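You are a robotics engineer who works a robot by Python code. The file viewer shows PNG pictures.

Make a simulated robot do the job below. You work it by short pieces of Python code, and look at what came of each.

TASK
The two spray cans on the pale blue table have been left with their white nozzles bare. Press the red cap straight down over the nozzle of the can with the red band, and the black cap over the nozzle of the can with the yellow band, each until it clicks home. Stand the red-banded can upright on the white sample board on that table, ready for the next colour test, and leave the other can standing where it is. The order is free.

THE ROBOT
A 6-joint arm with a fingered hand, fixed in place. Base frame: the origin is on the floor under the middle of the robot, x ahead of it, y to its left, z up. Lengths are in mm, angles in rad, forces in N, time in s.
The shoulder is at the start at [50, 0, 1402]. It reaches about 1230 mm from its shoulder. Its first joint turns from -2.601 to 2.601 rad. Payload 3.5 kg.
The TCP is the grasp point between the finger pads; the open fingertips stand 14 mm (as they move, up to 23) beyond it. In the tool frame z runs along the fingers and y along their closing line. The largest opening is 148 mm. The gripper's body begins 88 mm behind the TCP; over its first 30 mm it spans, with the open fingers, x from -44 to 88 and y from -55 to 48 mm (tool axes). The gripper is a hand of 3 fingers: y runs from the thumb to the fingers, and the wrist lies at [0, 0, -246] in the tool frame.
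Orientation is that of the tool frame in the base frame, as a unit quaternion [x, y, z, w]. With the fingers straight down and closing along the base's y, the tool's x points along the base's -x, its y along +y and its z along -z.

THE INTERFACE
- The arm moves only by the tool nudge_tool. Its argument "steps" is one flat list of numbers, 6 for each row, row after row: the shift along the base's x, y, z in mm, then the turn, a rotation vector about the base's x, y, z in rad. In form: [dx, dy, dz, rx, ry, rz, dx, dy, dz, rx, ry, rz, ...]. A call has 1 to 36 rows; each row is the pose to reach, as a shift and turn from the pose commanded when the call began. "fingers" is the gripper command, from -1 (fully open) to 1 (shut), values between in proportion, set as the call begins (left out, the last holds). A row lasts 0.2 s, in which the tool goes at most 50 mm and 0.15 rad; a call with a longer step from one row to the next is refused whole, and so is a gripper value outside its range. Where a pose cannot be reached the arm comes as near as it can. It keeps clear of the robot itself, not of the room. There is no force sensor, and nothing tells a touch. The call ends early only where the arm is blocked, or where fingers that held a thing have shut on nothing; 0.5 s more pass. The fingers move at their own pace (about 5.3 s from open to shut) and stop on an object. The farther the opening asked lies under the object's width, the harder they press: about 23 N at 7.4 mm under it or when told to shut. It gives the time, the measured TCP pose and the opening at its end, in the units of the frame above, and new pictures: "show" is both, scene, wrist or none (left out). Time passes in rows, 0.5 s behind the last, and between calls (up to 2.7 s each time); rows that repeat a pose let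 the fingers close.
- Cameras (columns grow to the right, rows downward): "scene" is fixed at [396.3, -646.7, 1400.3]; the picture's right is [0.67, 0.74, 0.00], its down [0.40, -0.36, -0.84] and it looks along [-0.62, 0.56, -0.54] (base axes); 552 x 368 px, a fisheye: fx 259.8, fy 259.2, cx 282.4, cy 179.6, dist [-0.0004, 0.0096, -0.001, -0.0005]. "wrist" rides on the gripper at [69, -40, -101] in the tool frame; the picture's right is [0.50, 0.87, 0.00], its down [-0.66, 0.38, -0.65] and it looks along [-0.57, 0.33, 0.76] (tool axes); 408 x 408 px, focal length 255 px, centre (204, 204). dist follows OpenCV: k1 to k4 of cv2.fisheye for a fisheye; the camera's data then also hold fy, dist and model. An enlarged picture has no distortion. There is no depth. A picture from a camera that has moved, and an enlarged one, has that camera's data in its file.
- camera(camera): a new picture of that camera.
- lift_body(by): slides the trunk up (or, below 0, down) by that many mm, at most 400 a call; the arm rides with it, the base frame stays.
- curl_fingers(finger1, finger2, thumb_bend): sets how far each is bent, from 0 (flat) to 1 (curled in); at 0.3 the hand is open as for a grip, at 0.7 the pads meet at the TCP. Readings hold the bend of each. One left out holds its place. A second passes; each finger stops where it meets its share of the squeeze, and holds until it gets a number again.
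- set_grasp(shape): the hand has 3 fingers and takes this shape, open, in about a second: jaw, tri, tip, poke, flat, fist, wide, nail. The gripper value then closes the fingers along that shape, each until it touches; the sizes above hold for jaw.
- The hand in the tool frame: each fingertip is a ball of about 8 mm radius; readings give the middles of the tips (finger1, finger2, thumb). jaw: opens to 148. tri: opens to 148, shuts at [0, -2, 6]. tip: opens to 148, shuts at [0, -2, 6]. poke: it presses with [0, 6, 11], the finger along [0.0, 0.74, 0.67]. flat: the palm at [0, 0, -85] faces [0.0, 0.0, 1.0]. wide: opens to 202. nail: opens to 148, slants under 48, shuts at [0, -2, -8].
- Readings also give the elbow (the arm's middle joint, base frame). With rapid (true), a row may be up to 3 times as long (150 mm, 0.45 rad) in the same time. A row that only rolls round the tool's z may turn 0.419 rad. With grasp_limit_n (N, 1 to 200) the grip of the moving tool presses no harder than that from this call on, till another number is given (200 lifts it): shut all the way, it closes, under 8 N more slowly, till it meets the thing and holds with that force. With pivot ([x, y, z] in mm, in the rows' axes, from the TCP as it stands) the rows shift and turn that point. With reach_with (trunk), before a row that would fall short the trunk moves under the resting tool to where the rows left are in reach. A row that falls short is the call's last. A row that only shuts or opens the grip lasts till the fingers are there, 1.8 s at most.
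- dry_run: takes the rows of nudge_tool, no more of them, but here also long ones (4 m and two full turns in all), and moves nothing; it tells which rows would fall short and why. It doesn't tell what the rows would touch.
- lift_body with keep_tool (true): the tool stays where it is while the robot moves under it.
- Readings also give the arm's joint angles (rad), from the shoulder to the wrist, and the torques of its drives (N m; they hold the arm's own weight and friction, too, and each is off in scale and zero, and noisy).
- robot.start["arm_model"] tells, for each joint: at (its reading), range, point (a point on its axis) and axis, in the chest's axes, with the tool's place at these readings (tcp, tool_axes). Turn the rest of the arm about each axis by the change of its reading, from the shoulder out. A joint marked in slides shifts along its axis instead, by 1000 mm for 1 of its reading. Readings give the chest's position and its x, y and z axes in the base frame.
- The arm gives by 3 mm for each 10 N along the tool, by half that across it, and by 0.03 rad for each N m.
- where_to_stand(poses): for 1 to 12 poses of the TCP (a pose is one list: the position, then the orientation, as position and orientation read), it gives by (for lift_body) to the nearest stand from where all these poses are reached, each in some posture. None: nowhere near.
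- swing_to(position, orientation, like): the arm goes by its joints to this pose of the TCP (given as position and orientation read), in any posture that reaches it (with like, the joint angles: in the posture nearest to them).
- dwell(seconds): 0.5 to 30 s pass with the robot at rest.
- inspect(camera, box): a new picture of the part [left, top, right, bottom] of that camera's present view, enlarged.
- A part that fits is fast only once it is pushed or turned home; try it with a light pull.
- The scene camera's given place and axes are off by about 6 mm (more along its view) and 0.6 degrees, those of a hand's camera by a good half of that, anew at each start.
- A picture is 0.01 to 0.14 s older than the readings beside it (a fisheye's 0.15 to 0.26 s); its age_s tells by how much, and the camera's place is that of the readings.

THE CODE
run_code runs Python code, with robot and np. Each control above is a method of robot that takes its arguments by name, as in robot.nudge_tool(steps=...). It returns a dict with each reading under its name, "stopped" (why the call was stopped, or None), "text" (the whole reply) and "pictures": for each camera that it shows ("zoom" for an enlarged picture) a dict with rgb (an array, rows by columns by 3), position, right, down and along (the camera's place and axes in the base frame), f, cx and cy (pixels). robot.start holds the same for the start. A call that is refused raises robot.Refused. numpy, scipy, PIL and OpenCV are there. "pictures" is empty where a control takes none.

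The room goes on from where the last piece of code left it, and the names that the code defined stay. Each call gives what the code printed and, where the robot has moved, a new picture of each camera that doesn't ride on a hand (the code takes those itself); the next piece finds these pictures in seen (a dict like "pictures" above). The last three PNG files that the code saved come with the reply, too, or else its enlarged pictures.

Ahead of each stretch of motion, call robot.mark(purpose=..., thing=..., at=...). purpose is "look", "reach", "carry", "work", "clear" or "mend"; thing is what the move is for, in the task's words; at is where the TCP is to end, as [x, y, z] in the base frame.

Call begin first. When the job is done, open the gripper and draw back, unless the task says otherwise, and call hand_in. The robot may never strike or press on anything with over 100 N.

Request:
begin()

```text
The code runs in /workdir/runs/start0.
clock: 0.0
position: [321.9, -505.8, 1156.4]
orientation: [0.0, 1.0, 0.0, 0.0]
grip_width: 147.9
shape: jaw
bend: [0.3, 0.3, 0.3]
fingertips: [[71.5, 40.5, 6.8], [-71.5, 41.3, 6.1], [0.1, -82.3, 5.6]]
joint angles: [1.077, 0.0, 0.066, 0.066, 0.0, -1.571, -2.648]
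joint torques: [-0.12, -0.04, -0.19, -0.18, -0.03, 0.04, 0.02]
elbow: [274.5, -418.7, 1401.7]
trunk travel left (down, up): [-917.0, 53.0]
chest position: [0.0, 0.3, 1402.7]
chest axes: [[1.0, 0.0, 0.0], [0.0, 1.0, 0.0], [0.0, 0.0, 1.0]]
at 0 s; pictures: scene
```

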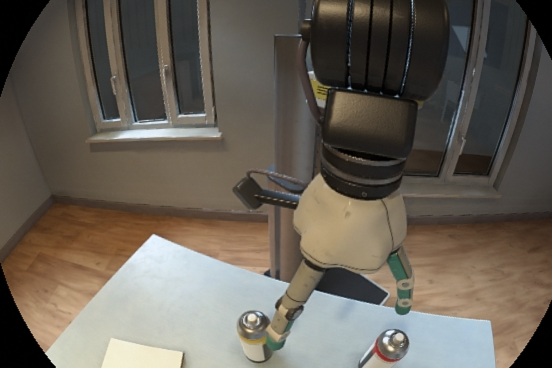

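```python
import json
from PIL import Image
s=robot.start
for k,v in s.items():
    if k!='pictures': print(k, v)
print({k:{a:b for a,b in v.items() if a!='rgb'} for k,v in s['pictures'].items()})
w=robot.camera(camera='wrist')
print(w['text'])
p=w['pictures']['wrist']
print({a:b for a,b in p.items() if a!='rgb'})
Image.fromarray(p['rgb']).resize((1020,1020),Image.LANCZOS).save('w0.png')
Image.fromarray(s['pictures']['scene']['rgb']).resize((1380,920),Image.LANCZOS).save('s0.png')
```

```text
stopped None
text clock: 0.0
position: [321.9, -505.8, 1156.4]
orientation: [0.0, 1.0, 0.0, 0.0]
grip_width: 147.9
shape: jaw
bend: [0.3, 0.3, 0.3]
fingertips: [[71.5, 40.5, 6.8], [-71.5, 41.3, 6.1], [0.1, -82.3, 5.6]]
joint angles: [1.077, 0.0, 0.066, 0.066, 0.0, -1.571, -2.648]
joint torques: [-0.12, -0.04, -0.19, -0.18, -0.03, 0.04, 0.02]
elbow: [274.5, -418.7, 1401.7]
trunk travel left (down, up): [-917.0, 53.0]
chest position: [0.0, 0.3, 1402.7]
chest axes: [[1.0, 0.0, 0.0], [0.0, 1.0, 0.0], [0.0, 0.0, 1.0]]
clock 0.0
position [321.9, -505.8, 1156.4]
orientation [0.0, 1.0, 0.0, 0.0]
grip_width 147.9
shape jaw
bend [0.3, 0.3, 0.3]
fingertips [[71.5, 40.5, 6.8], [-71.5, 41.3, 6.1], [0.1, -82.3, 5.6]]
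joint angles [1.077, 0.0, 0.066, 0.066, 0.0, -1.571, -2.648]
joint torques [-0.12, -0.04, -0.19, -0.18, -0.03, 0.04, 0.02]
elbow [274.5, -418.7, 1401.7]
trunk travel left (down, up) [-917.0, 53.0]
chest position [0.0, 0.3, 1402.7]
chest axes [[1.0, 0.0, 0.0], [0.0, 1.0, 0.0], [0.0, 0.0, 1.0]]
arm_model {'at': [1.07634, 0.0, 0.06685, 0.06685, -0.00017, -1.5708, -2.64714], 'range': [[-2.56563, 2.56563], [0.0, 0.0], [0.0, 0.27925], [0.0, 0.27925], [-2.86234, 2.86234], [-2.00713, 2.00713], [-3.00197, 3.00197]], 'point': [[50.0, 0.1, -109.9], [50.0, 0.1, 0.1], [233.6, -340.5, 0.1], [274.8, -417.0, 0.1], [274.8, -417.0, 0.1], [322.3, -505.1, 0.1], [322.3, -505.1, -64.9]], 'axis': [[0.0, 0.0, -1.0], [0.0, 0.0, 0.0], [0.4745, -0.8803, 0.0], [0.4745, -0.8803, 0.0], [0.4745, -0.8803, 0.0], [-0.8803, -0.4745, 0.0001], [-0.0001, -0.0001, -1.0]], 'slides': [False, False, True, True, False, False, False], 'tcp': [322.3, -505.1, -245.6], 'tool_axes': [[-1.0, 0.0, 0.0001], [0.0, 1.0, -0.0001], [-0.0001, -0.0001, -1.0]]}
{'scene': {'position': array([ 396.3, -646.7, 1400.3]), 'right': array([0.6698, 0.7425, 0.    ]), 'down': array([ 0.4017, -0.3624, -0.841 ]), 'along': array([-0.6245,  0.5634, -0.541 ]), 'f': 259.8, 'cx': 282.4, 'cy': 179.6, 'fy': 259.2, 'dist': array([-0.0004,  0.0096, -0.001 , -0.0005]), 'model': 'fisheye', 'age_s': 0.206}, 'wrist': {'position': array([ 252.6, -545.2, 1256.7]), 'right': array([-4.988e-01,  8.667e-01, -4.000e-04]), 'down': array([0.6562, 0.378 , 0.6531]), 'along': array([ 0.5662,  0.3254, -0.7573]), 'f': 255.0, 'cx': 204.0, 'cy': 204.0, 'age_s': 0.014}}
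taken
{'position': array([ 252.6, -545.2, 1256.7]), 'right': array([-4.988e-01,  8.667e-01, -4.000e-04]), 'down': array([0.6562, 0.378 , 0.6531]), 'along': array([ 0.5662,  0.3254, -0.7573]), 'f': 255.0, 'cx': 204.0, 'cy': 204.0, 'age_s': 0.014}
at 0 s; pictures: w0.png, s0.png
```

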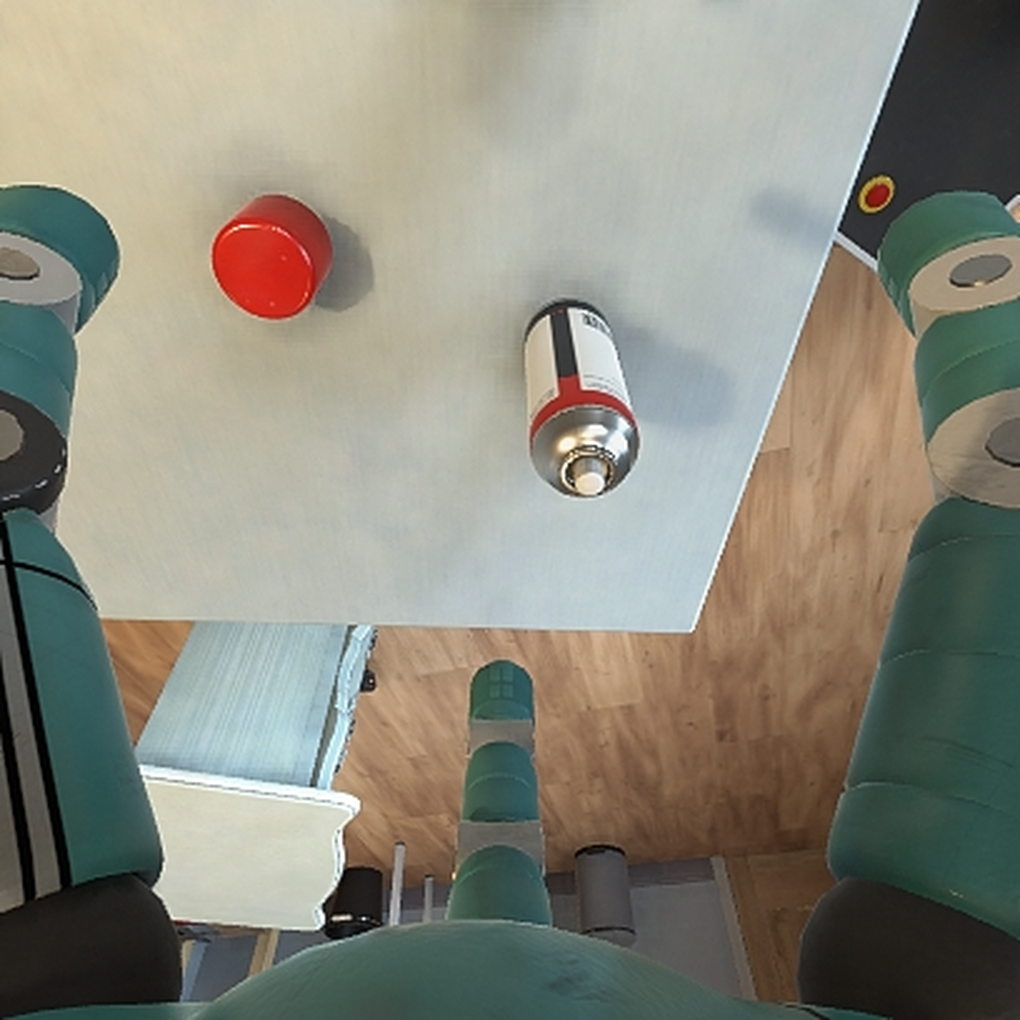

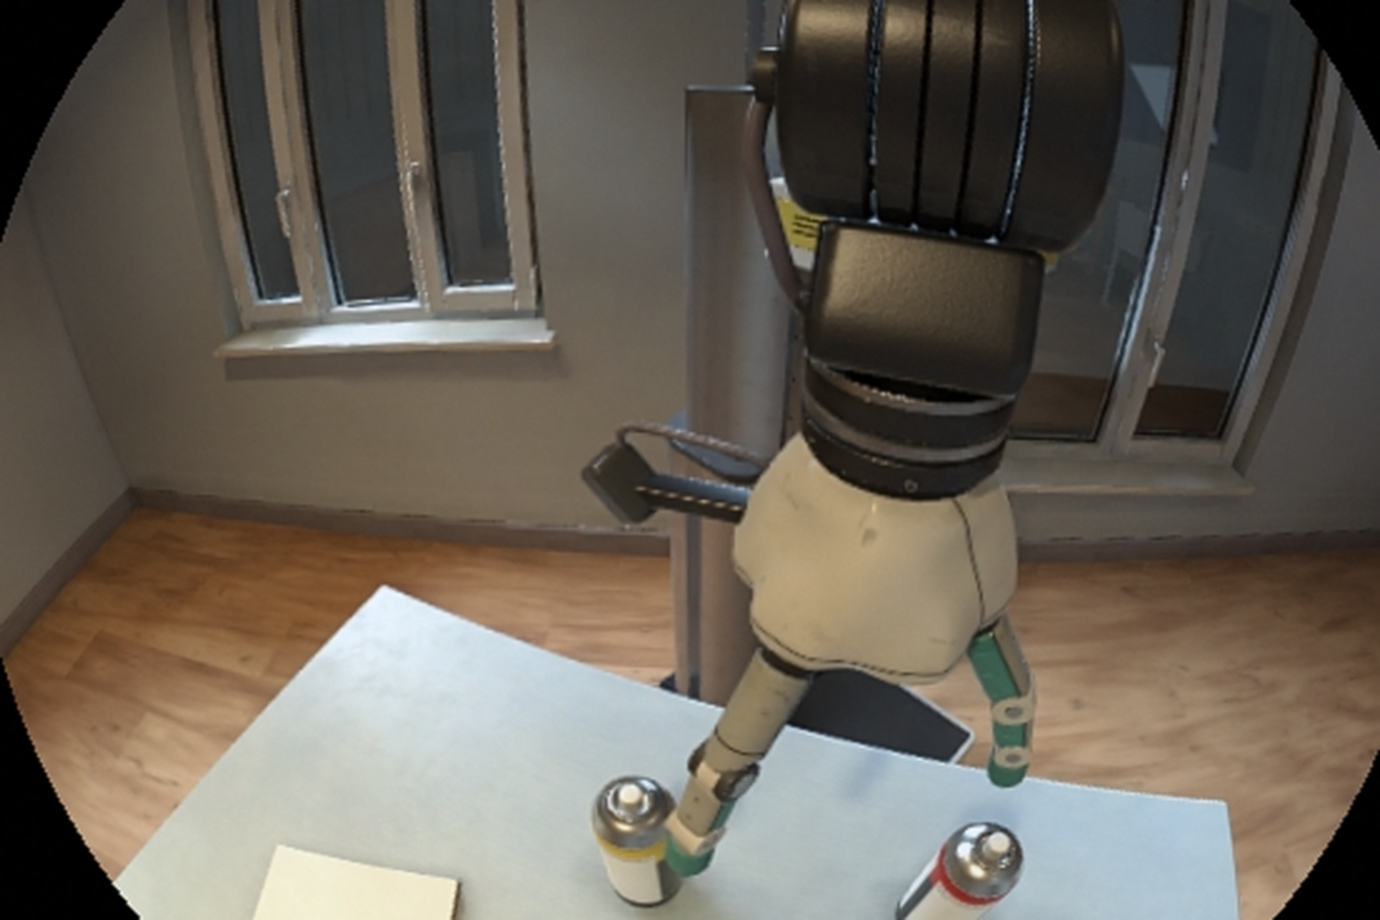

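```python
import cv2
from scipy.spatial.transform import Rotation as R
from scipy.optimize import least_squares
def meta(p): return {a:b for a,b in p.items() if a!='rgb'}
def ray(p,u,v):
    if p.get('model')=='fisheye':
        K=np.array([[p['f'],0,p['cx']],[0,p['fy'],p['cy']],[0,0,1]])
        x,y=cv2.fisheye.undistortPoints(np.array([[[u,v]]],float),K,np.array(p['dist'],float))[0,0]
    else:
        x=(u-p['cx'])/p['f']; y=(v-p['cy'])/p.get('fy',p['f'])
    d=x*np.array(p['right'])+y*np.array(p['down'])+np.array(p['along'])
    return np.array(p['position'],float), d/np.linalg.norm(d)
def proj(p,P):
    P=np.atleast_2d(P).astype(float)-np.array(p['position'])
    c=np.stack([P@p['right'],P@p['down'],P@p['along']],1)
    if p.get('model')=='fisheye':
        r=np.hypot(c[:,0],c[:,1]); th=np.arctan2(r,c[:,2]); k=p['dist']
        td=th*(1+k[0]*th**2+k[1]*th**4+k[2]*th**6+k[3]*th**8)
        return np.stack([p['cx']+p['f']*td*c[:,0]/r,p['cy']+p['fy']*td*c[:,1]/r],1)
    return np.stack([p['cx']+p['f']*c[:,0]/c[:,2],p['cy']+p.get('fy',p['f'])*c[:,1]/c[:,2]],1)
def tri(rays):
    A=np.zeros((3,3));b=np.zeros(3)
    for o,d in rays:
        M=np.eye(3)-np.outer(d,d);A+=M;b+=M@o
    P=np.linalg.solve(A,b)
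    return P,[float(np.linalg.norm(np.cross(P-o,d))) for o,d in rays]
def onz(p,u,v,z):
    o,d=ray(p,u,v); return o+d*(z-o[2])/d[2]
def zoom(cam,box,name=None):
    r=robot.inspect(camera=cam,box=box); p=r['pictures']['zoom']
    if name: Image.fromarray(p['rgb']).save(name)
    return p
W0=p; S0=s['pictures']['scene']
z1=zoom('scene',[345,308,435,368],'z1.png')
z2=zoom('scene',[215,300,305,368],'z2.png')
z3=zoom('wrist',[183,110,283,210],'z3.png')
for z in (z1,z2,z3): print(z['rgb'].shape, meta(z))
```

```text
(552, 552, 3) {'position': array([ 396.3, -646.7, 1400.3]), 'right': array([0.6698, 0.7425, 0.    ]), 'down': array([ 0.4017, -0.3624, -0.841 ]), 'along': array([-0.6245,  0.5634, -0.541 ]), 'f': 964.4, 'cx': -259.2, 'cy': -492.1, 'age_s': 0.206}
(552, 552, 3) {'position': array([ 396.3, -646.7, 1400.3]), 'right': array([0.6698, 0.7425, 0.    ]), 'down': array([ 0.4017, -0.3624, -0.841 ]), 'along': array([-0.6245,  0.5634, -0.541 ]), 'f': 1278.2, 'cx': 416.1, 'cy': -628.3, 'age_s': 0.206}
(408, 408, 3) {'position': array([ 252.6, -545.2, 1256.7]), 'right': array([-4.988e-01,  8.667e-01, -4.000e-04]), 'down': array([0.6562, 0.378 , 0.6531]), 'along': array([ 0.5662,  0.3254, -0.7573]), 'f': 1040.4, 'cx': 85.7, 'cy': 383.5, 'age_s': 0.014}
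at 0 s; pictures: z1.png, z2.png, z3.png
```

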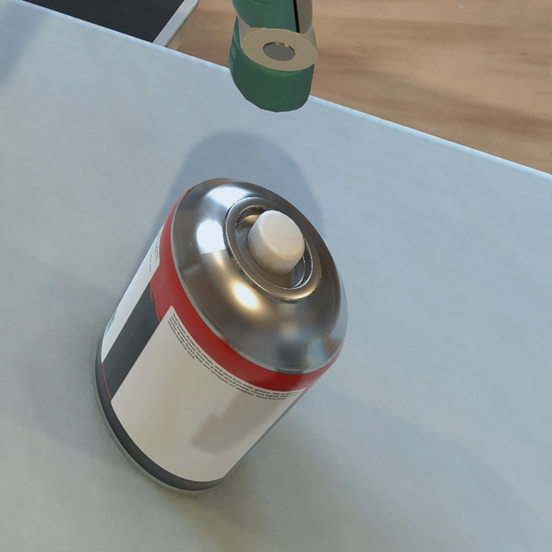

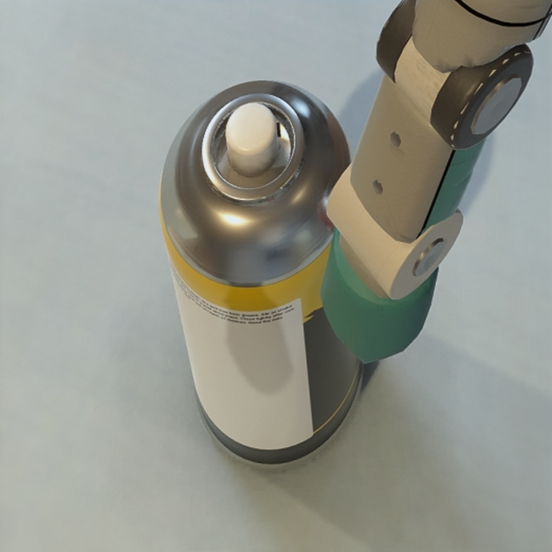

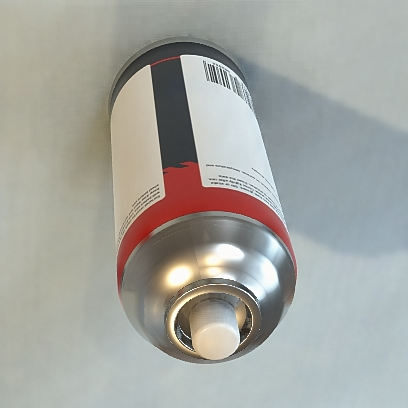

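```python
P,e=tri([ray(z1,279,233),ray(z3,216,341)]); print('red nozzle top',P,e)
print('table corner',tri([ray(S0,1226/2.5-.5,802/2.5-.5),ray(W0,693/2.5-.5,632/2.5-.5)]))
z4=zoom('scene',[130,290,420,368],'z4.png')
z5=zoom('scene',[70,320,210,368],'z5.png')
z6=zoom('wrist',[70,62,150,142],'z6.png')
for z in (z4,z5,z6): print(z['rgb'].shape, meta(z))
```

```text
red nozzle top [ 414.00943999 -402.68663236  992.13924831] [1.1494099757187313, 1.1494099757185854]
table corner (array([ 627.26499843, -103.9643562 ,  824.32098788]), [1.2542740159382635, 1.254274015938303])
(552, 552, 3) {'position': array([ 396.3, -646.7, 1400.3]), 'right': array([0.6698, 0.7425, 0.    ]), 'down': array([ 0.4017, -0.3624, -0.841 ]), 'along': array([-0.6245,  0.5634, -0.541 ]), 'f': 350.8, 'cx': 294.3, 'cy': 13.8, 'age_s': 0.206}
(552, 552, 3) {'position': array([ 396.3, -646.7, 1400.3]), 'right': array([0.6698, 0.7425, 0.    ]), 'down': array([ 0.4017, -0.3624, -0.841 ]), 'along': array([-0.6245,  0.5634, -0.541 ]), 'f': 506.8, 'cx': 713.3, 'cy': -198.4, 'age_s': 0.206}
(408, 408, 3) {'position': array([ 252.6, -545.2, 1256.7]), 'right': array([-4.988e-01,  8.667e-01, -4.000e-04]), 'down': array([0.6562, 0.378 , 0.6531]), 'along': array([ 0.5662,  0.3254, -0.7573]), 'f': 1300.5, 'cx': 683.4, 'cy': 724.2, 'age_s': 0.014}
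at 0 s; pictures: z4.png, z5.png, z6.png
```

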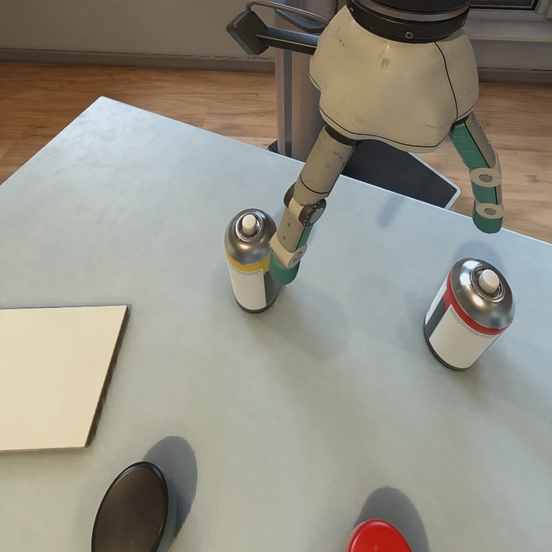

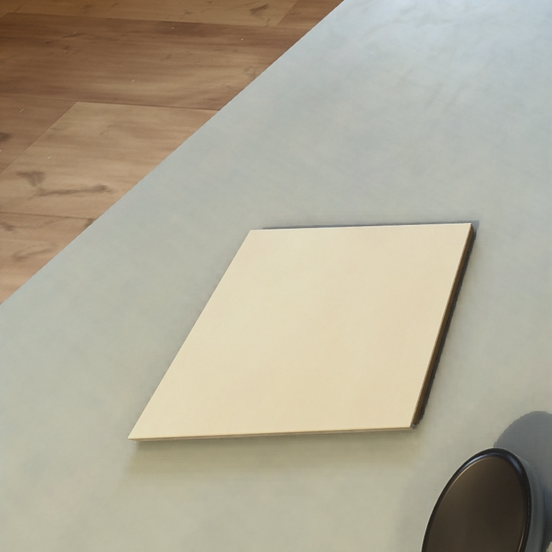

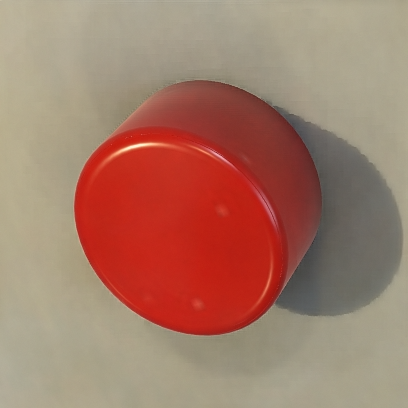

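```python
z7=zoom('scene',[140,360,400,368],'z7.png')
print(meta(z7))
Image.fromarray(z7['rgb']).resize((1104,1104),Image.LANCZOS).save('z7.png')
z8=zoom('wrist',[0,0,408,20],'z8.png')
print(meta(z8), z8['rgb'].shape)
Image.fromarray(z8['rgb']).resize((1020,1020),Image.LANCZOS).save('z8.png')
```

```text
{'position': array([ 396.3, -646.7, 1400.3]), 'right': array([0.6698, 0.7425, 0.    ]), 'down': array([ 0.4017, -0.3624, -0.841 ]), 'along': array([-0.6245,  0.5634, -0.541 ]), 'f': 402.4, 'cx': 308.5, 'cy': -96.7, 'age_s': 0.206}
{'position': array([ 252.6, -545.2, 1256.7]), 'right': array([-4.988e-01,  8.667e-01, -4.000e-04]), 'down': array([0.6562, 0.378 , 0.6531]), 'along': array([ 0.5662,  0.3254, -0.7573]), 'f': 255.0, 'cx': 204.0, 'cy': 204.0, 'age_s': 0.014} (408, 408, 3)
at 0 s; pictures: z7.png, z8.png
```

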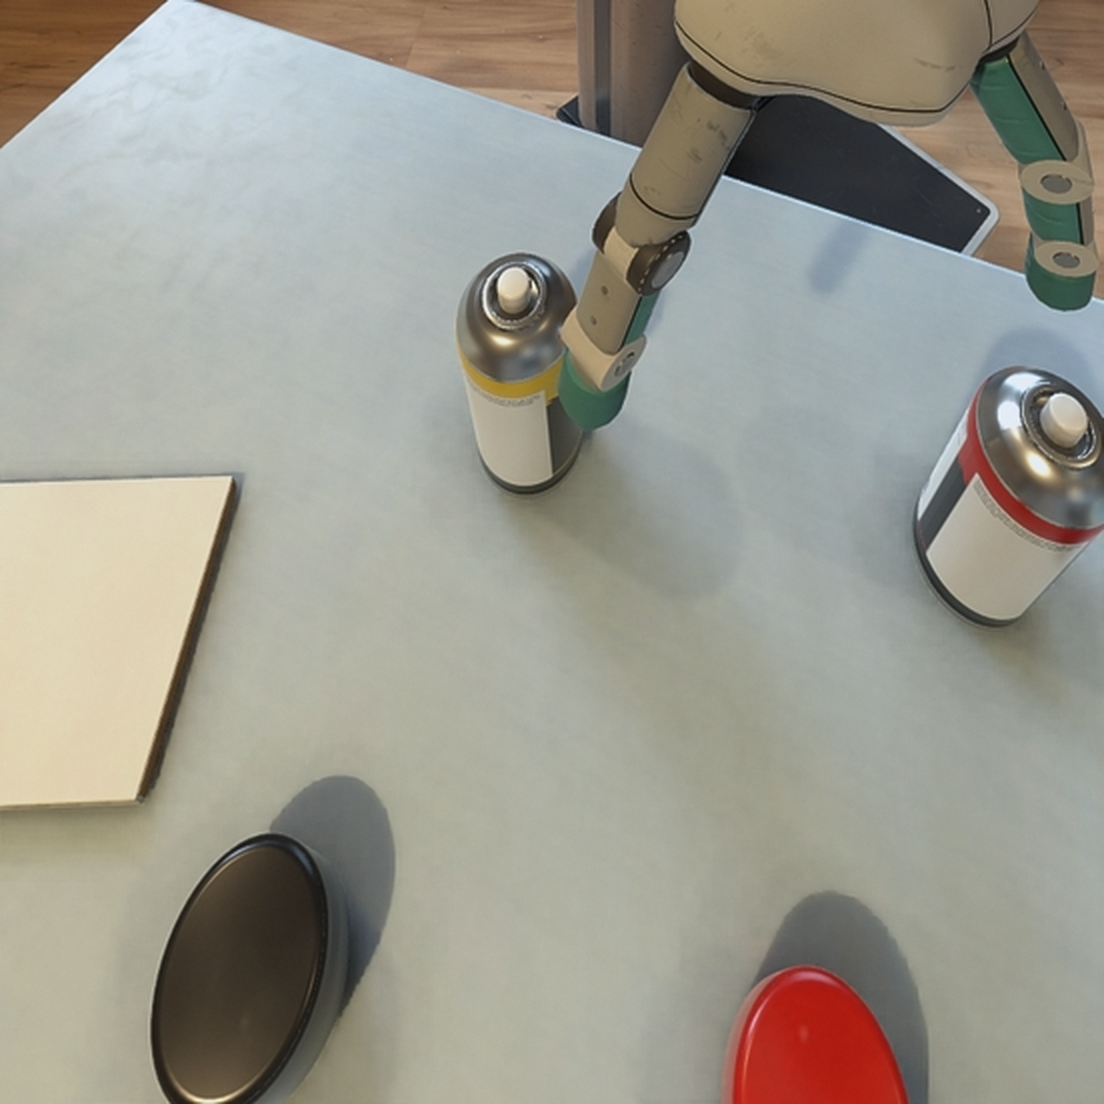

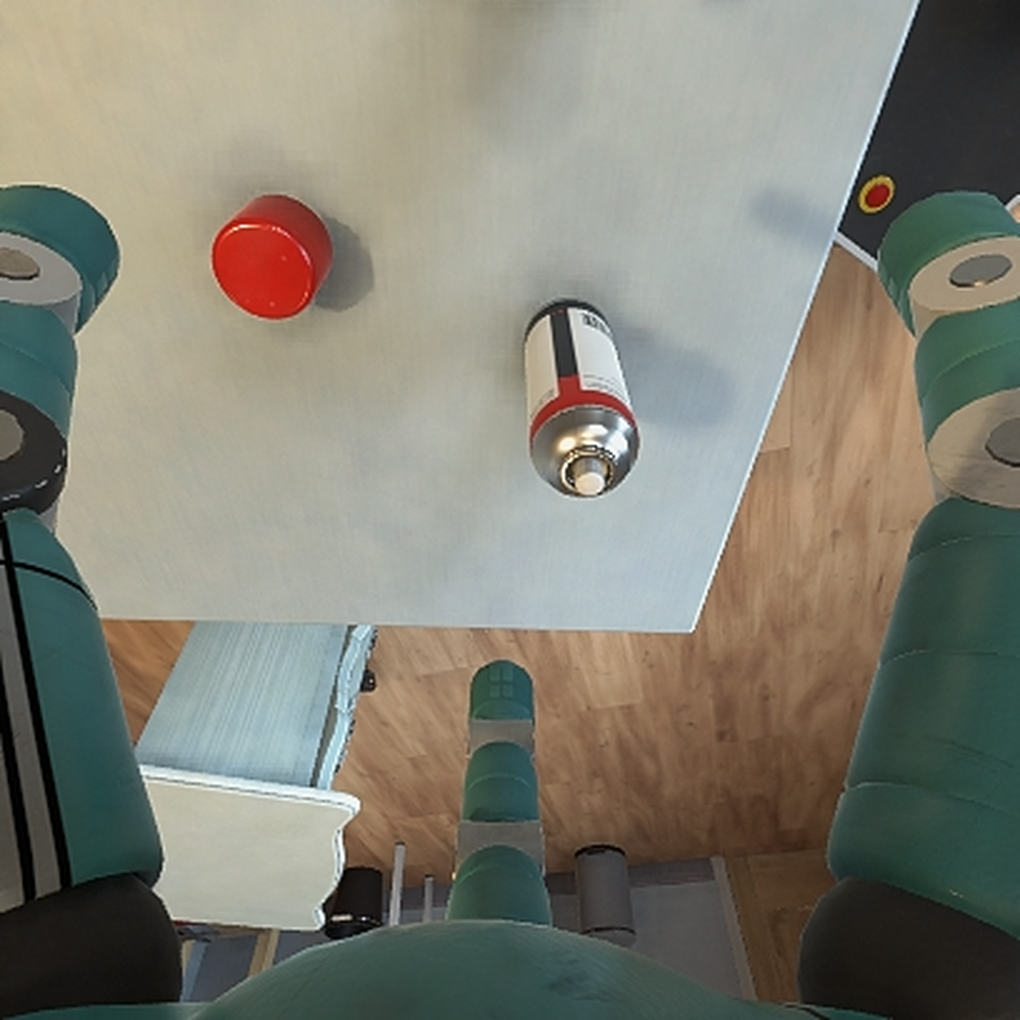

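```python
def up(p,k=2,name=None,curves=(),pts=(),grid=0):
    im=cv2.resize(np.ascontiguousarray(p['rgb']),None,fx=k,fy=k,interpolation=cv2.INTER_CUBIC)
    if grid:
        H,Wd=p['rgb'].shape[:2]
        for g in range(0,Wd,grid):
            cv2.line(im,(int((g+.5)*k),0),(int((g+.5)*k),8),(255,255,0),1); cv2.putText(im,str(g),(int(g*k)+2,20),0,.4,(255,255,0),1)
        for g in range(0,H,grid):
            cv2.line(im,(0,int((g+.5)*k)),(8,int((g+.5)*k)),(255,255,0),1); cv2.putText(im,str(g),(10,int(g*k)+4),0,.4,(255,255,0),1)
    for c in curves:
        q=(proj(p,c)+.5)*k-.5
        for a in q: 
            if np.all(np.abs(a)<1e4): cv2.circle(im,(int(round(a[0])),int(round(a[1]))),1,(0,255,0),-1)
    for c in pts:
        a=((proj(p,c)+.5)*k-.5)[0]; cv2.drawMarker(im,(int(round(a[0])),int(round(a[1]))),(255,0,255),cv2.MARKER_CROSS,12,1)
    if name: Image.fromarray(im).save(name)
    return im
def circ(x,y,z,r,n=60):
    t=np.linspace(0,2*np.pi,n,endpoint=False); return np.stack([x+r*np.cos(t),y+r*np.sin(t),np.full(n,z)],1)
def fitc(pts):
    pts=np.array(pts)[:,:2]
    A=np.c_[2*pts,np.ones(len(pts))]; c=np.linalg.lstsq(A,(pts**2).sum(1),rcond=None)[0]
    r=np.sqrt(c[2]+c[0]**2+c[1]**2); return np.round([c[0],c[1],r,np.std(np.linalg.norm(pts-c[:2],axis=1))],2)
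for z in (815,825,835,845):
    print(z,'red base', fitc([onz(z1,u,v,z) for u,v in [(94,368),(97,405),(112,442),(140,474),(175,492),(205,493)]]),
      fitc([onz(z3,u,v,z) for u,v in [(108,100),(116,72),(140,48),(178,36),(215,42),(240,65)]]),
      'yel base',fitc([onz(z2,u,v,z) for u,v in [(196,405),(210,440),(238,464),(270,471),(310,460),(345,425),(360,385)]]))
    print('  board',[np.round(onz(z5,u,v,z+8)) for u,v in [(250,230),(471,223),(411,427),(128,438)]])
for z in (950,960,970):
    print(z,'red shoulder', fitc([onz(z1,u,v,z) for u,v in [(172,225),(175,270),(200,320),(245,360),(295,374),(330,358),(346,320),(215,179),(185,193)]]),
      fitc([onz(z3,u,v,z) for u,v in [(122,285),(135,248),(165,221),(208,210),(255,220),(285,248),(297,280)]]),
      'yel',fitc([onz(z2,u,v,z) for u,v in [(160,200),(168,240),(195,273),(240,287),(290,275),(322,250)]]))
for z in (860,870,880):
    print(z,'red cap top',fitc([onz(z6,u,v,z) for u,v in [(75,205),(90,157),(150,126),(215,145),(268,195),(288,255),(265,312),(205,335),(140,315),(92,265)]]),
       fitc([onz(z7,u/2,v/2,z) for u,v in [(732,1100),(740,1030),(765,985),(805,966),(850,988),(885,1035),(905,1100)]]),
       'black',fitc([onz(z7,u/2,v/2,z) for u,v in [(152,1020),(170,935),(215,862),(275,834),(315,862),(331,930),(315,1010),(280,1075),(165,1090)]]))
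for z in (815,825,835):
    print(z,'red cap base',fitc([onz(z6,u,v,z) for u,v in [(160,90),(198,80),(245,90),(290,122),(315,165),(322,205)]]))
print(onz(z2,251,125,992))
```

```text
815 red base [ 4.1443e+02 -4.0200e+02  3.0460e+01  2.5000e-01] [ 4.1636e+02 -4.0254e+02  3.2300e+01  2.2000e-01] yel base [ 2.0782e+02 -5.4794e+02  3.2320e+01  1.4000e-01]
  board [array([ -17., -841.,  823.]), array([ 112., -690.,  823.]), array([ 203., -766.,  823.]), array([  73., -918.,  823.])]
825 red base [ 4.1412e+02 -4.0618e+02  2.9940e+01  2.5000e-01] [ 4.1265e+02 -4.0577e+02  3.1570e+01  2.1000e-01] yel base [ 2.1104e+02 -5.4963e+02  3.1770e+01  1.3000e-01]
  board [array([ -10., -838.,  833.]), array([ 117., -689.,  833.]), array([ 206., -764.,  833.]), array([  79., -913.,  833.])]
835 red base [ 4.1381e+02 -4.1036e+02  2.9420e+01  2.5000e-01] [ 4.0894e+02 -4.0900e+02  3.0840e+01  2.1000e-01] yel base [ 2.1426e+02 -5.5132e+02  3.1220e+01  1.3000e-01]
  board [array([  -3., -834.,  843.]), array([ 122., -688.,  843.]), array([ 210., -762.,  843.]), array([  84., -908.,  843.])]
845 red base [ 4.1350e+02 -4.1454e+02  2.8900e+01  2.4000e-01] [ 4.0524e+02 -4.1223e+02  3.0100e+01  2.0000e-01] yel base [ 2.1748e+02 -5.5300e+02  3.0660e+01  1.3000e-01]
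  board [array([   4., -831.,  853.]), array([ 127., -688.,  853.]), array([ 213., -760.,  853.]), array([  90., -903.,  853.])]
950 red shoulder [ 4.1500e+02 -3.9541e+02  3.1100e+01  3.4000e-01] [ 419.55 -398.62   31.16    0.51] yel [ 2.0541e+02 -5.4588e+02  3.0830e+01  2.0000e-01]
960 red shoulder [ 4.1458e+02 -4.0099e+02  3.0410e+01  3.3000e-01] [ 414.11 -403.4    30.15    0.49] yel [ 2.0965e+02 -5.4812e+02  3.0140e+01  1.9000e-01]
970 red shoulder [ 4.1417e+02 -4.0657e+02  2.9720e+01  3.2000e-01] [ 408.67 -408.18   29.13    0.48] yel [ 2.1388e+02 -5.5035e+02  2.9460e+01  1.9000e-01]
860 red cap top [ 4.5545e+02 -6.0474e+02  3.1410e+01  2.1000e-01] [ 4.5308e+02 -6.0155e+02  3.1120e+01  2.9000e-01] black [ 2.8615e+02 -7.4012e+02  3.1620e+01  3.8000e-01]
870 red cap top [ 4.5034e+02 -6.0324e+02  3.0620e+01  2.0000e-01] [ 4.5203e+02 -6.0238e+02  3.0550e+01  2.8000e-01] black [ 2.8819e+02 -7.3839e+02  3.1040e+01  3.7000e-01]
880 red cap top [ 4.4523e+02 -6.0174e+02  2.9830e+01  2.0000e-01] [ 4.5098e+02 -6.0322e+02  2.9970e+01  2.7000e-01] black [ 2.9023e+02 -7.3666e+02  3.0450e+01  3.6000e-01]
815 red cap base [ 4.5431e+02 -6.0434e+02  3.1800e+01  1.1000e-01]
825 red cap base [ 4.4974e+02 -6.0300e+02  3.1080e+01  1.1000e-01]
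835 red cap base [ 4.4518e+02 -6.0166e+02  3.0360e+01  1.1000e-01]
[ 209.49740101 -546.69038344  992.        ]
at 0 s; pictures: none, as the robot has not moved
```

```python
print(robot.dry_run(steps=[0,0,-40,0,0,0, 20,-15,-100,0,0,0, 129,-97,-220,0,0,0, 129,-97,-305,0,0,0])['text'])
print(robot.where_to_stand(poses=[[451,-603,850,0,1,0,0]])['text'])
print(robot.where_to_stand(poses=[[451,-603,850,0,1,0,0],[414,-403,1050,0,1,0,0]])['text'])
```

```text
would fall short: row 1, 2, 3, 4 (row 1: the arm can't take that pose from this posture; short by 39.0 mm and 0.0 rad; no clear posture reaches the last pose from here; with reach_with the robot looks for a place from which the rows are in reach)
fingertips at the last pose, as now bent (base frame): [[380.0, -561.0, 845.0], [522.0, -561.0, 845.0], [451.0, -684.0, 845.0]]
by: None
by: None
at 0 s; pictures: scene
```

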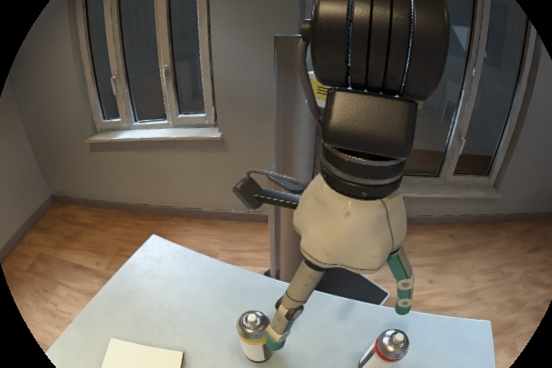

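```python
def dr(steps,**k):
    try: print(steps,k,'->',robot.dry_run(steps=steps,**k)['text'])
    except Exception as e: print(steps,k,'ERR',e)
dr([129,-97,0,0,0,0])
dr([0,0,-2,0,0,0, 0,0,-5,0,0,0, 0,0,-10,0,0,0])
dr([0,0,5,0,0,0])
dr([129,-97,-305,0,0,0],reach_with='trunk')
dr([129,-97,-300,0,0,0])
dr([92,103,0,0,0,0])
dr([-225,-296,0,0,0,0])
dr([-225,-296,0,0,0,-0.5])
dr([-225,-296,0,0,0,0.5])
for z in (856.4,906.4,1056.4,1156.4):
    print(z,robot.where_to_stand(poses=[[451,-603,z,0,1,0,0]])['text'])
print([m for m in dir(robot) if not m.startswith('_')])
print(robot.nudge_tool.__doc__, robot.lift_body.__doc__)
```

```text
[129, -97, 0, 0, 0, 0] {} -> every row is in reach
fingertips at the last pose, as now bent (base frame): [[380.0, -561.0, 1150.0], [522.0, -561.0, 1150.0], [451.0, -684.0, 1150.0]]
[0, 0, -2, 0, 0, 0, 0, 0, -5, 0, 0, 0, 0, 0, -10, 0, 0, 0] {} -> would fall short: row 2, 3 (row 2: the arm can't take that pose from this posture; short by 5.0 mm and 0.0 rad; no clear posture reaches the last pose from here; with reach_with the robot looks for a place from which the rows are in reach)
fingertips at the last pose, as now bent (base frame): [[251.0, -464.0, 1140.0], [393.0, -464.0, 1140.0], [322.0, -587.0, 1140.0]]
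[0, 0, 5, 0, 0, 0] {} -> would fall short: row 1 (row 1: the arm can't take that pose from this posture; short by 5.0 mm and 0.0 rad; no clear posture reaches the last pose from here; with reach_with the robot looks for a place from which the rows are in reach)
fingertips at the last pose, as now bent (base frame): [[251.0, -464.0, 1155.0], [393.0, -464.0, 1155.0], [322.0, -587.0, 1155.0]]
[129, -97, -305, 0, 0, 0] {'reach_with': 'trunk'} -> would fall short: row 1 (row 1: the arm can't take that pose from this posture; short by 344.0 mm and 0.0 rad; no clear posture reaches the last pose from here; with reach_with the robot looks for a place from which the rows are in reach)
fingertips at the last pose, as now bent (base frame): [[380.0, -561.0, 845.0], [522.0, -561.0, 845.0], [451.0, -684.0, 845.0]]
[129, -97, -300, 0, 0, 0] {} -> would fall short: row 1 (row 1: the arm can't take that pose from this posture; short by 340.0 mm and 0.0 rad; the last pose is in reach with the trunk moved by -300.0 mm; with reach_with the robot looks for a place from which the rows are in reach)
fingertips at the last pose, as now bent (base frame): [[380.0, -561.0, 850.0], [522.0, -561.0, 850.0], [451.0, -684.0, 850.0]]
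[92, 103, 0, 0, 0, 0] {} -> every row is in reach
fingertips at the last pose, as now bent (base frame): [[343.0, -361.0, 1150.0], [485.0, -361.0, 1150.0], [414.0, -484.0, 1150.0]]
[-225, -296, 0, 0, 0, 0] {} -> would fall short: row 1 (row 1: joint 6 at its end (1 is at the shoulder); short by 60.0 mm and 0.017 rad; no clear posture reaches the last pose from here; with reach_with the robot looks for a place from which the rows are in reach)
fingertips at the last pose, as now bent (base frame): [[26.0, -760.0, 1150.0], [168.0, -760.0, 1150.0], [97.0, -883.0, 1150.0]]
[-225, -296, 0, 0, 0, -0.5] {} -> every row is in reach
fingertips at the last pose, as now bent (base frame): [[55.0, -731.0, 1150.0], [179.0, -799.0, 1150.0], [58.0, -873.0, 1150.0]]
[-225, -296, 0, 0, 0, 0.5] {} -> would fall short: row 1 (row 1: joint 6 at its end (1 is at the shoulder); short by 233.0 mm and 0.332 rad; another posture of the arm reaches the last pose; with reach_with the robot looks for a place from which the rows are in reach)
fingertips at the last pose, as now bent (base frame): [[15.0, -799.0, 1150.0], [140.0, -731.0, 1150.0], [137.0, -873.0, 1150.0]]
856.4 by: -300.0
906.4 by: None
1056.4 by: -100.0
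1156.4 by: 0.0
['Refused', 'start']
None None
at 0 s; pictures: scene
```

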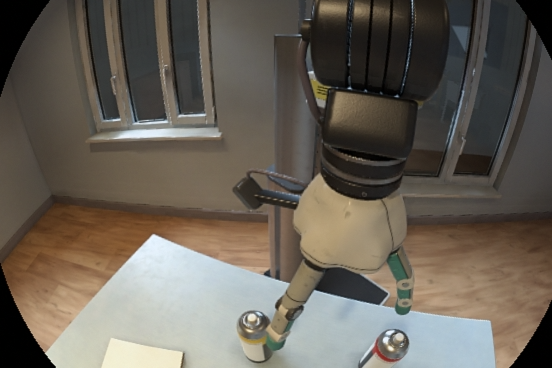

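```python
LOG=[]
def st(r):
    global last
    last=r
    print({k:r[k] for k in ('clock','position','orientation','grip_width','bend','fingertips','joint angles','joint torques','chest position','stopped') if k in r})
    LOG.append({k:v for k,v in r.items() if k!='pictures'})
    return r
def wpic(name=None,k=2.5):
    p=robot.camera(camera='wrist')['pictures']['wrist']
    if name: up(p,k,name)
    return p
def zat(cam,full,P,half,name=None):
    u,v=proj(full,P)[0]; H,Wd=full['rgb'].shape[:2]
    box=[int(max(0,u-half)),int(max(0,min(H-4,v-half))),int(min(Wd,u+half)),int(min(H,v+half))]
    return zoom(cam,box,name)
def smooth(n):
    t=np.arange(1,n+1)/n; return t*t*(3-2*t)
def rows(d,yaw=0,n=None,vmax=40):
    d=np.array(d,float)
    if n is None: n=int(max(2,np.ceil(1.5*np.linalg.norm(d)/vmax),np.ceil(1.5*abs(yaw)/0.13)))
    return [float(x) for a in smooth(n) for x in (d[0]*a,d[1]*a,0,0,0,yaw*a)]
robot.mark(purpose='reach',thing='red cap',at=[451,-603,853])
r1=st(robot.lift_body(by=-110))
W1=wpic('w1.png')
A1=zat('wrist',W1,[414,-403,960],50)
B1=zat('wrist',W1,[451,-603,850],50)
pos=np.array(r1['position'])
r2=st(robot.nudge_tool(steps=rows(np.array([451.3,-603])-pos[:2],-0.52),fingers=-0.45))
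W2=wpic('w2.png')
B2=zat('wrist',W2,[451,-603,850],55)
up(A1,2.5,'a1.png',grid=50); up(B2,2.5,'b2.png',curves=[circ(451.3,-603,868,31),circ(451.3,-603,822,31)],grid=50)
```

```text
{'clock': 1.8, 'position': [321.3, -506.1, 1045.5], 'orientation': [0.0, 1.0, 0.0, 0.0], 'grip_width': 147.9, 'bend': [0.3, 0.3, 0.3], 'fingertips': [[71.5, 40.5, 6.8], [-71.5, 41.3, 6.1], [0.1, -82.3, 5.6]], 'joint angles': [1.077, 0.0, 0.066, 0.066, 0.0, -1.571, -2.648], 'joint torques': [-0.15, -0.04, -0.24, 0.16, -0.04, 0.03, 0.0], 'chest position': [-0.2, 0.7, 1291.4], 'stopped': None}
{'clock': 3.6, 'position': [453.0, -602.4, 1046.4], 'orientation': [0.255, 0.967, 0.0, -0.002], 'grip_width': 106.5, 'bend': [0.41, 0.41, 0.41], 'fingertips': [[52.9, 31.1, 6.2], [-52.6, 30.8, 6.0], [-0.2, -62.5, 6.2]], 'joint angles': [0.979, 0.0, 0.143, 0.143, -0.003, -1.574, -2.033], 'joint torques': [0.44, -0.03, -0.16, 0.06, 0.06, 0.1, -0.06], 'chest position': [-0.3, 0.7, 1291.7], 'stopped': None}
at 4 s; pictures: scene, w2.png, a1.png, b2.png
```

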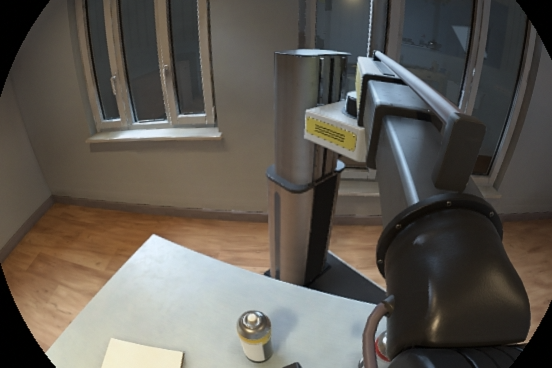

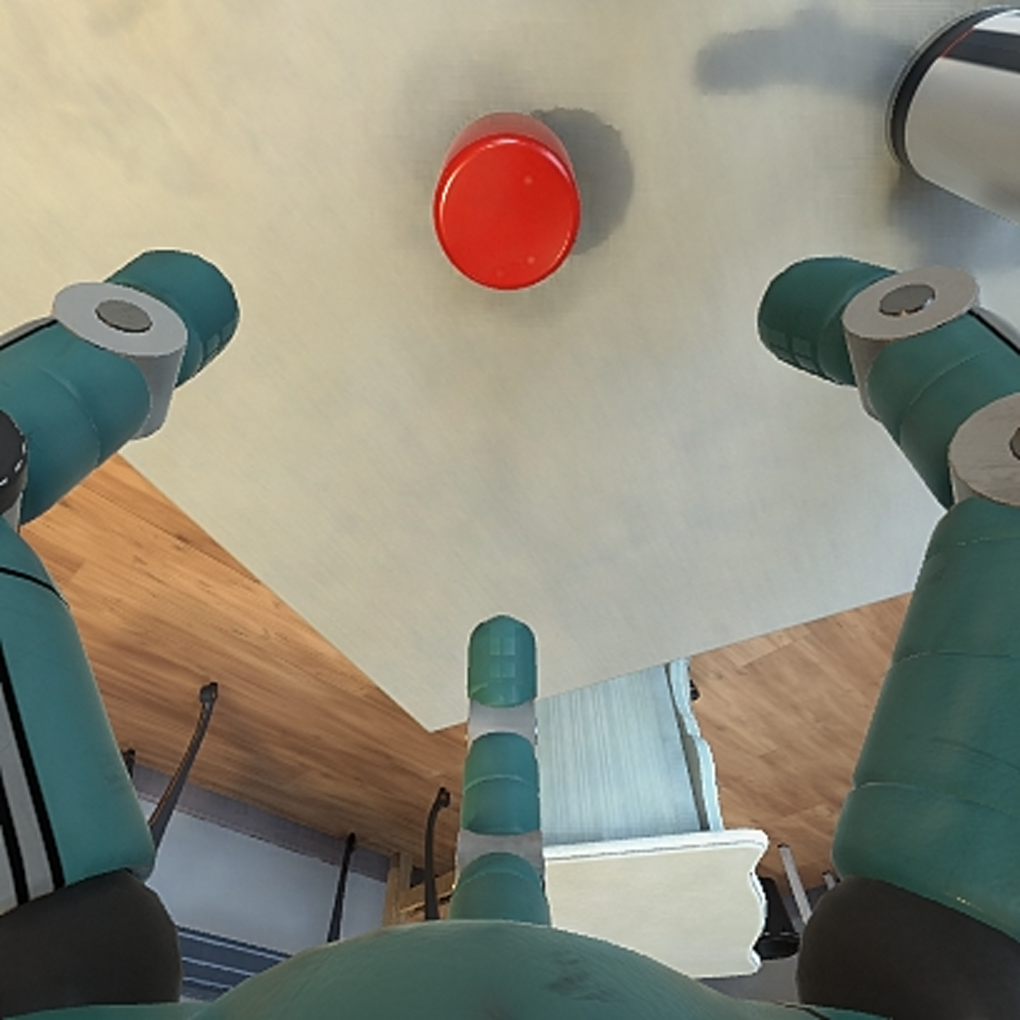

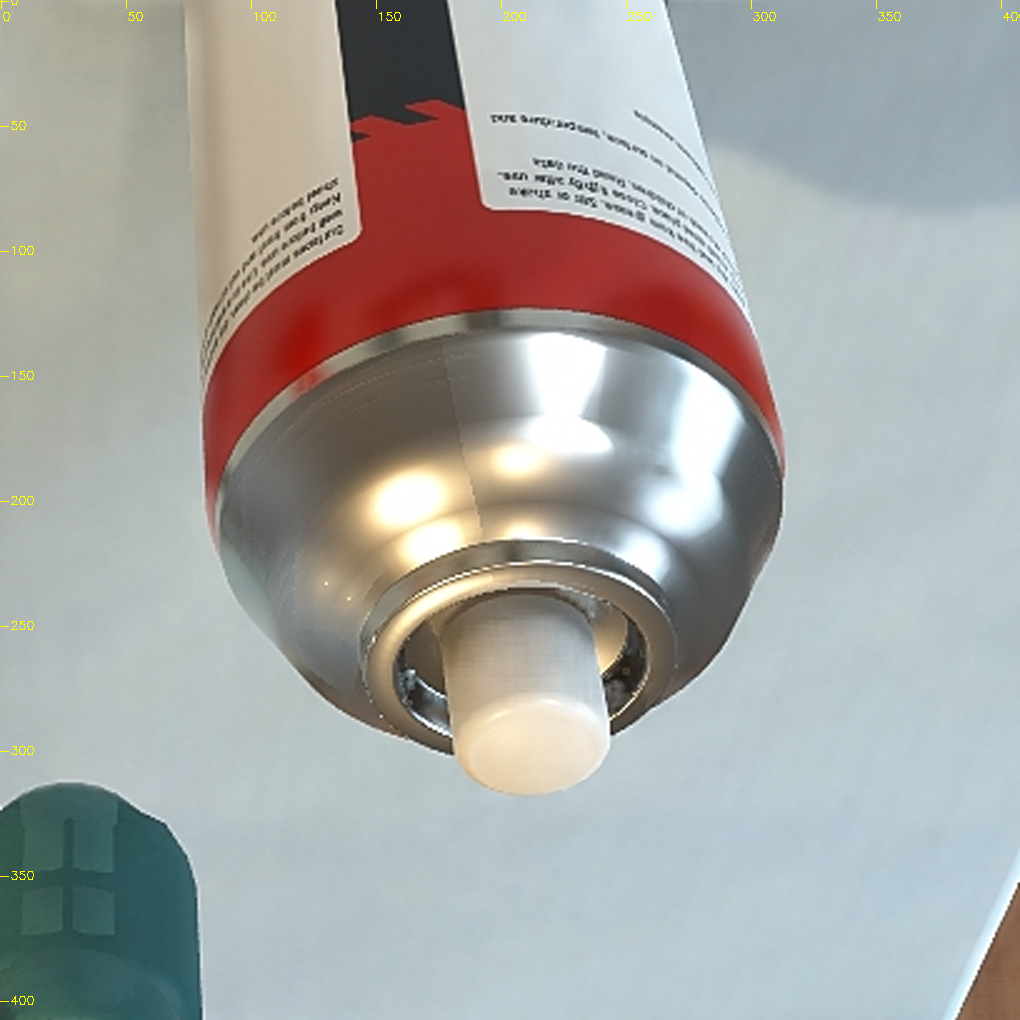

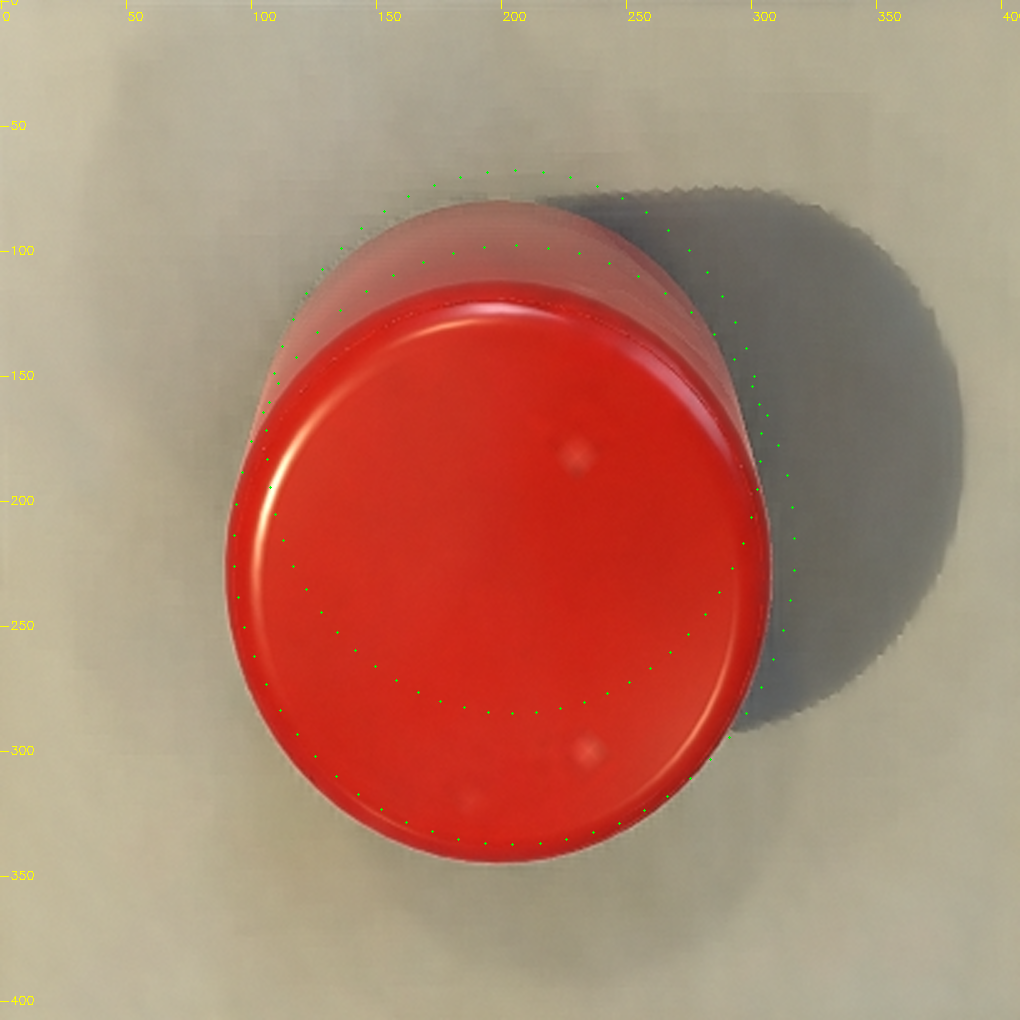

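```python
def redcontour(p,thr=None,seed=None):
    a=cv2.GaussianBlur(p['rgb'].astype(np.float32),(0,0),0.8)
    sc=(a[...,0]-a[...,1])/(a[...,0]+a[...,1]+1)
    m=(sc>(thr or 0.13)).astype(np.uint8)
    m=cv2.morphologyEx(m,cv2.MORPH_OPEN,np.ones((3,3)))
    cs,_=cv2.findContours(m,cv2.RETR_EXTERNAL,cv2.CHAIN_APPROX_NONE)
    c=max(cs,key=cv2.contourArea)[:,0,:].astype(float)
    H,Wd=m.shape
    c=c[(c[:,0]>1)&(c[:,1]>1)&(c[:,0]<Wd-2)&(c[:,1]<H-2)]
    return c
def show(p,c,k=1.5):
    im=up(p,k)
    for a in c: cv2.circle(im,(int((a[0]+.5)*k),int((a[1]+.5)*k)),1,(0,255,0),-1)
    return im
cs=[redcontour(p)[::15] for p in (z6,B1,B2)]
Image.fromarray(np.hstack([show(p,c) for p,c in zip((z6,B1,B2),cs)])).save('c.png')
up(W1,2.5,'w1.png')
Y2=zoom('scene',[222,302,288,368]); up(Y2,2,'y2.png',grid=50)
print(meta(W1),meta(W2))
```

```text
{'position': array([ 254.1, -546.2, 1145.9]), 'right': array([-0.4993,  0.8664, -0.0014]), 'down': array([0.6541, 0.378 , 0.6552]), 'along': array([ 0.5682,  0.3263, -0.7555]), 'f': 255.0, 'cx': 204.0, 'cy': 204.0, 'age_s': 0.023} {'position': array([ 374. , -603.9, 1147.1]), 'right': array([-5.5e-03,  1.0e+00,  4.0e-04]), 'down': array([0.7587, 0.0038, 0.6514]), 'along': array([ 0.6514,  0.0039, -0.7587]), 'f': 255.0, 'cx': 204.0, 'cy': 204.0, 'age_s': 0.032}
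at 4 s; pictures: c.png, w1.png, y2.png
```

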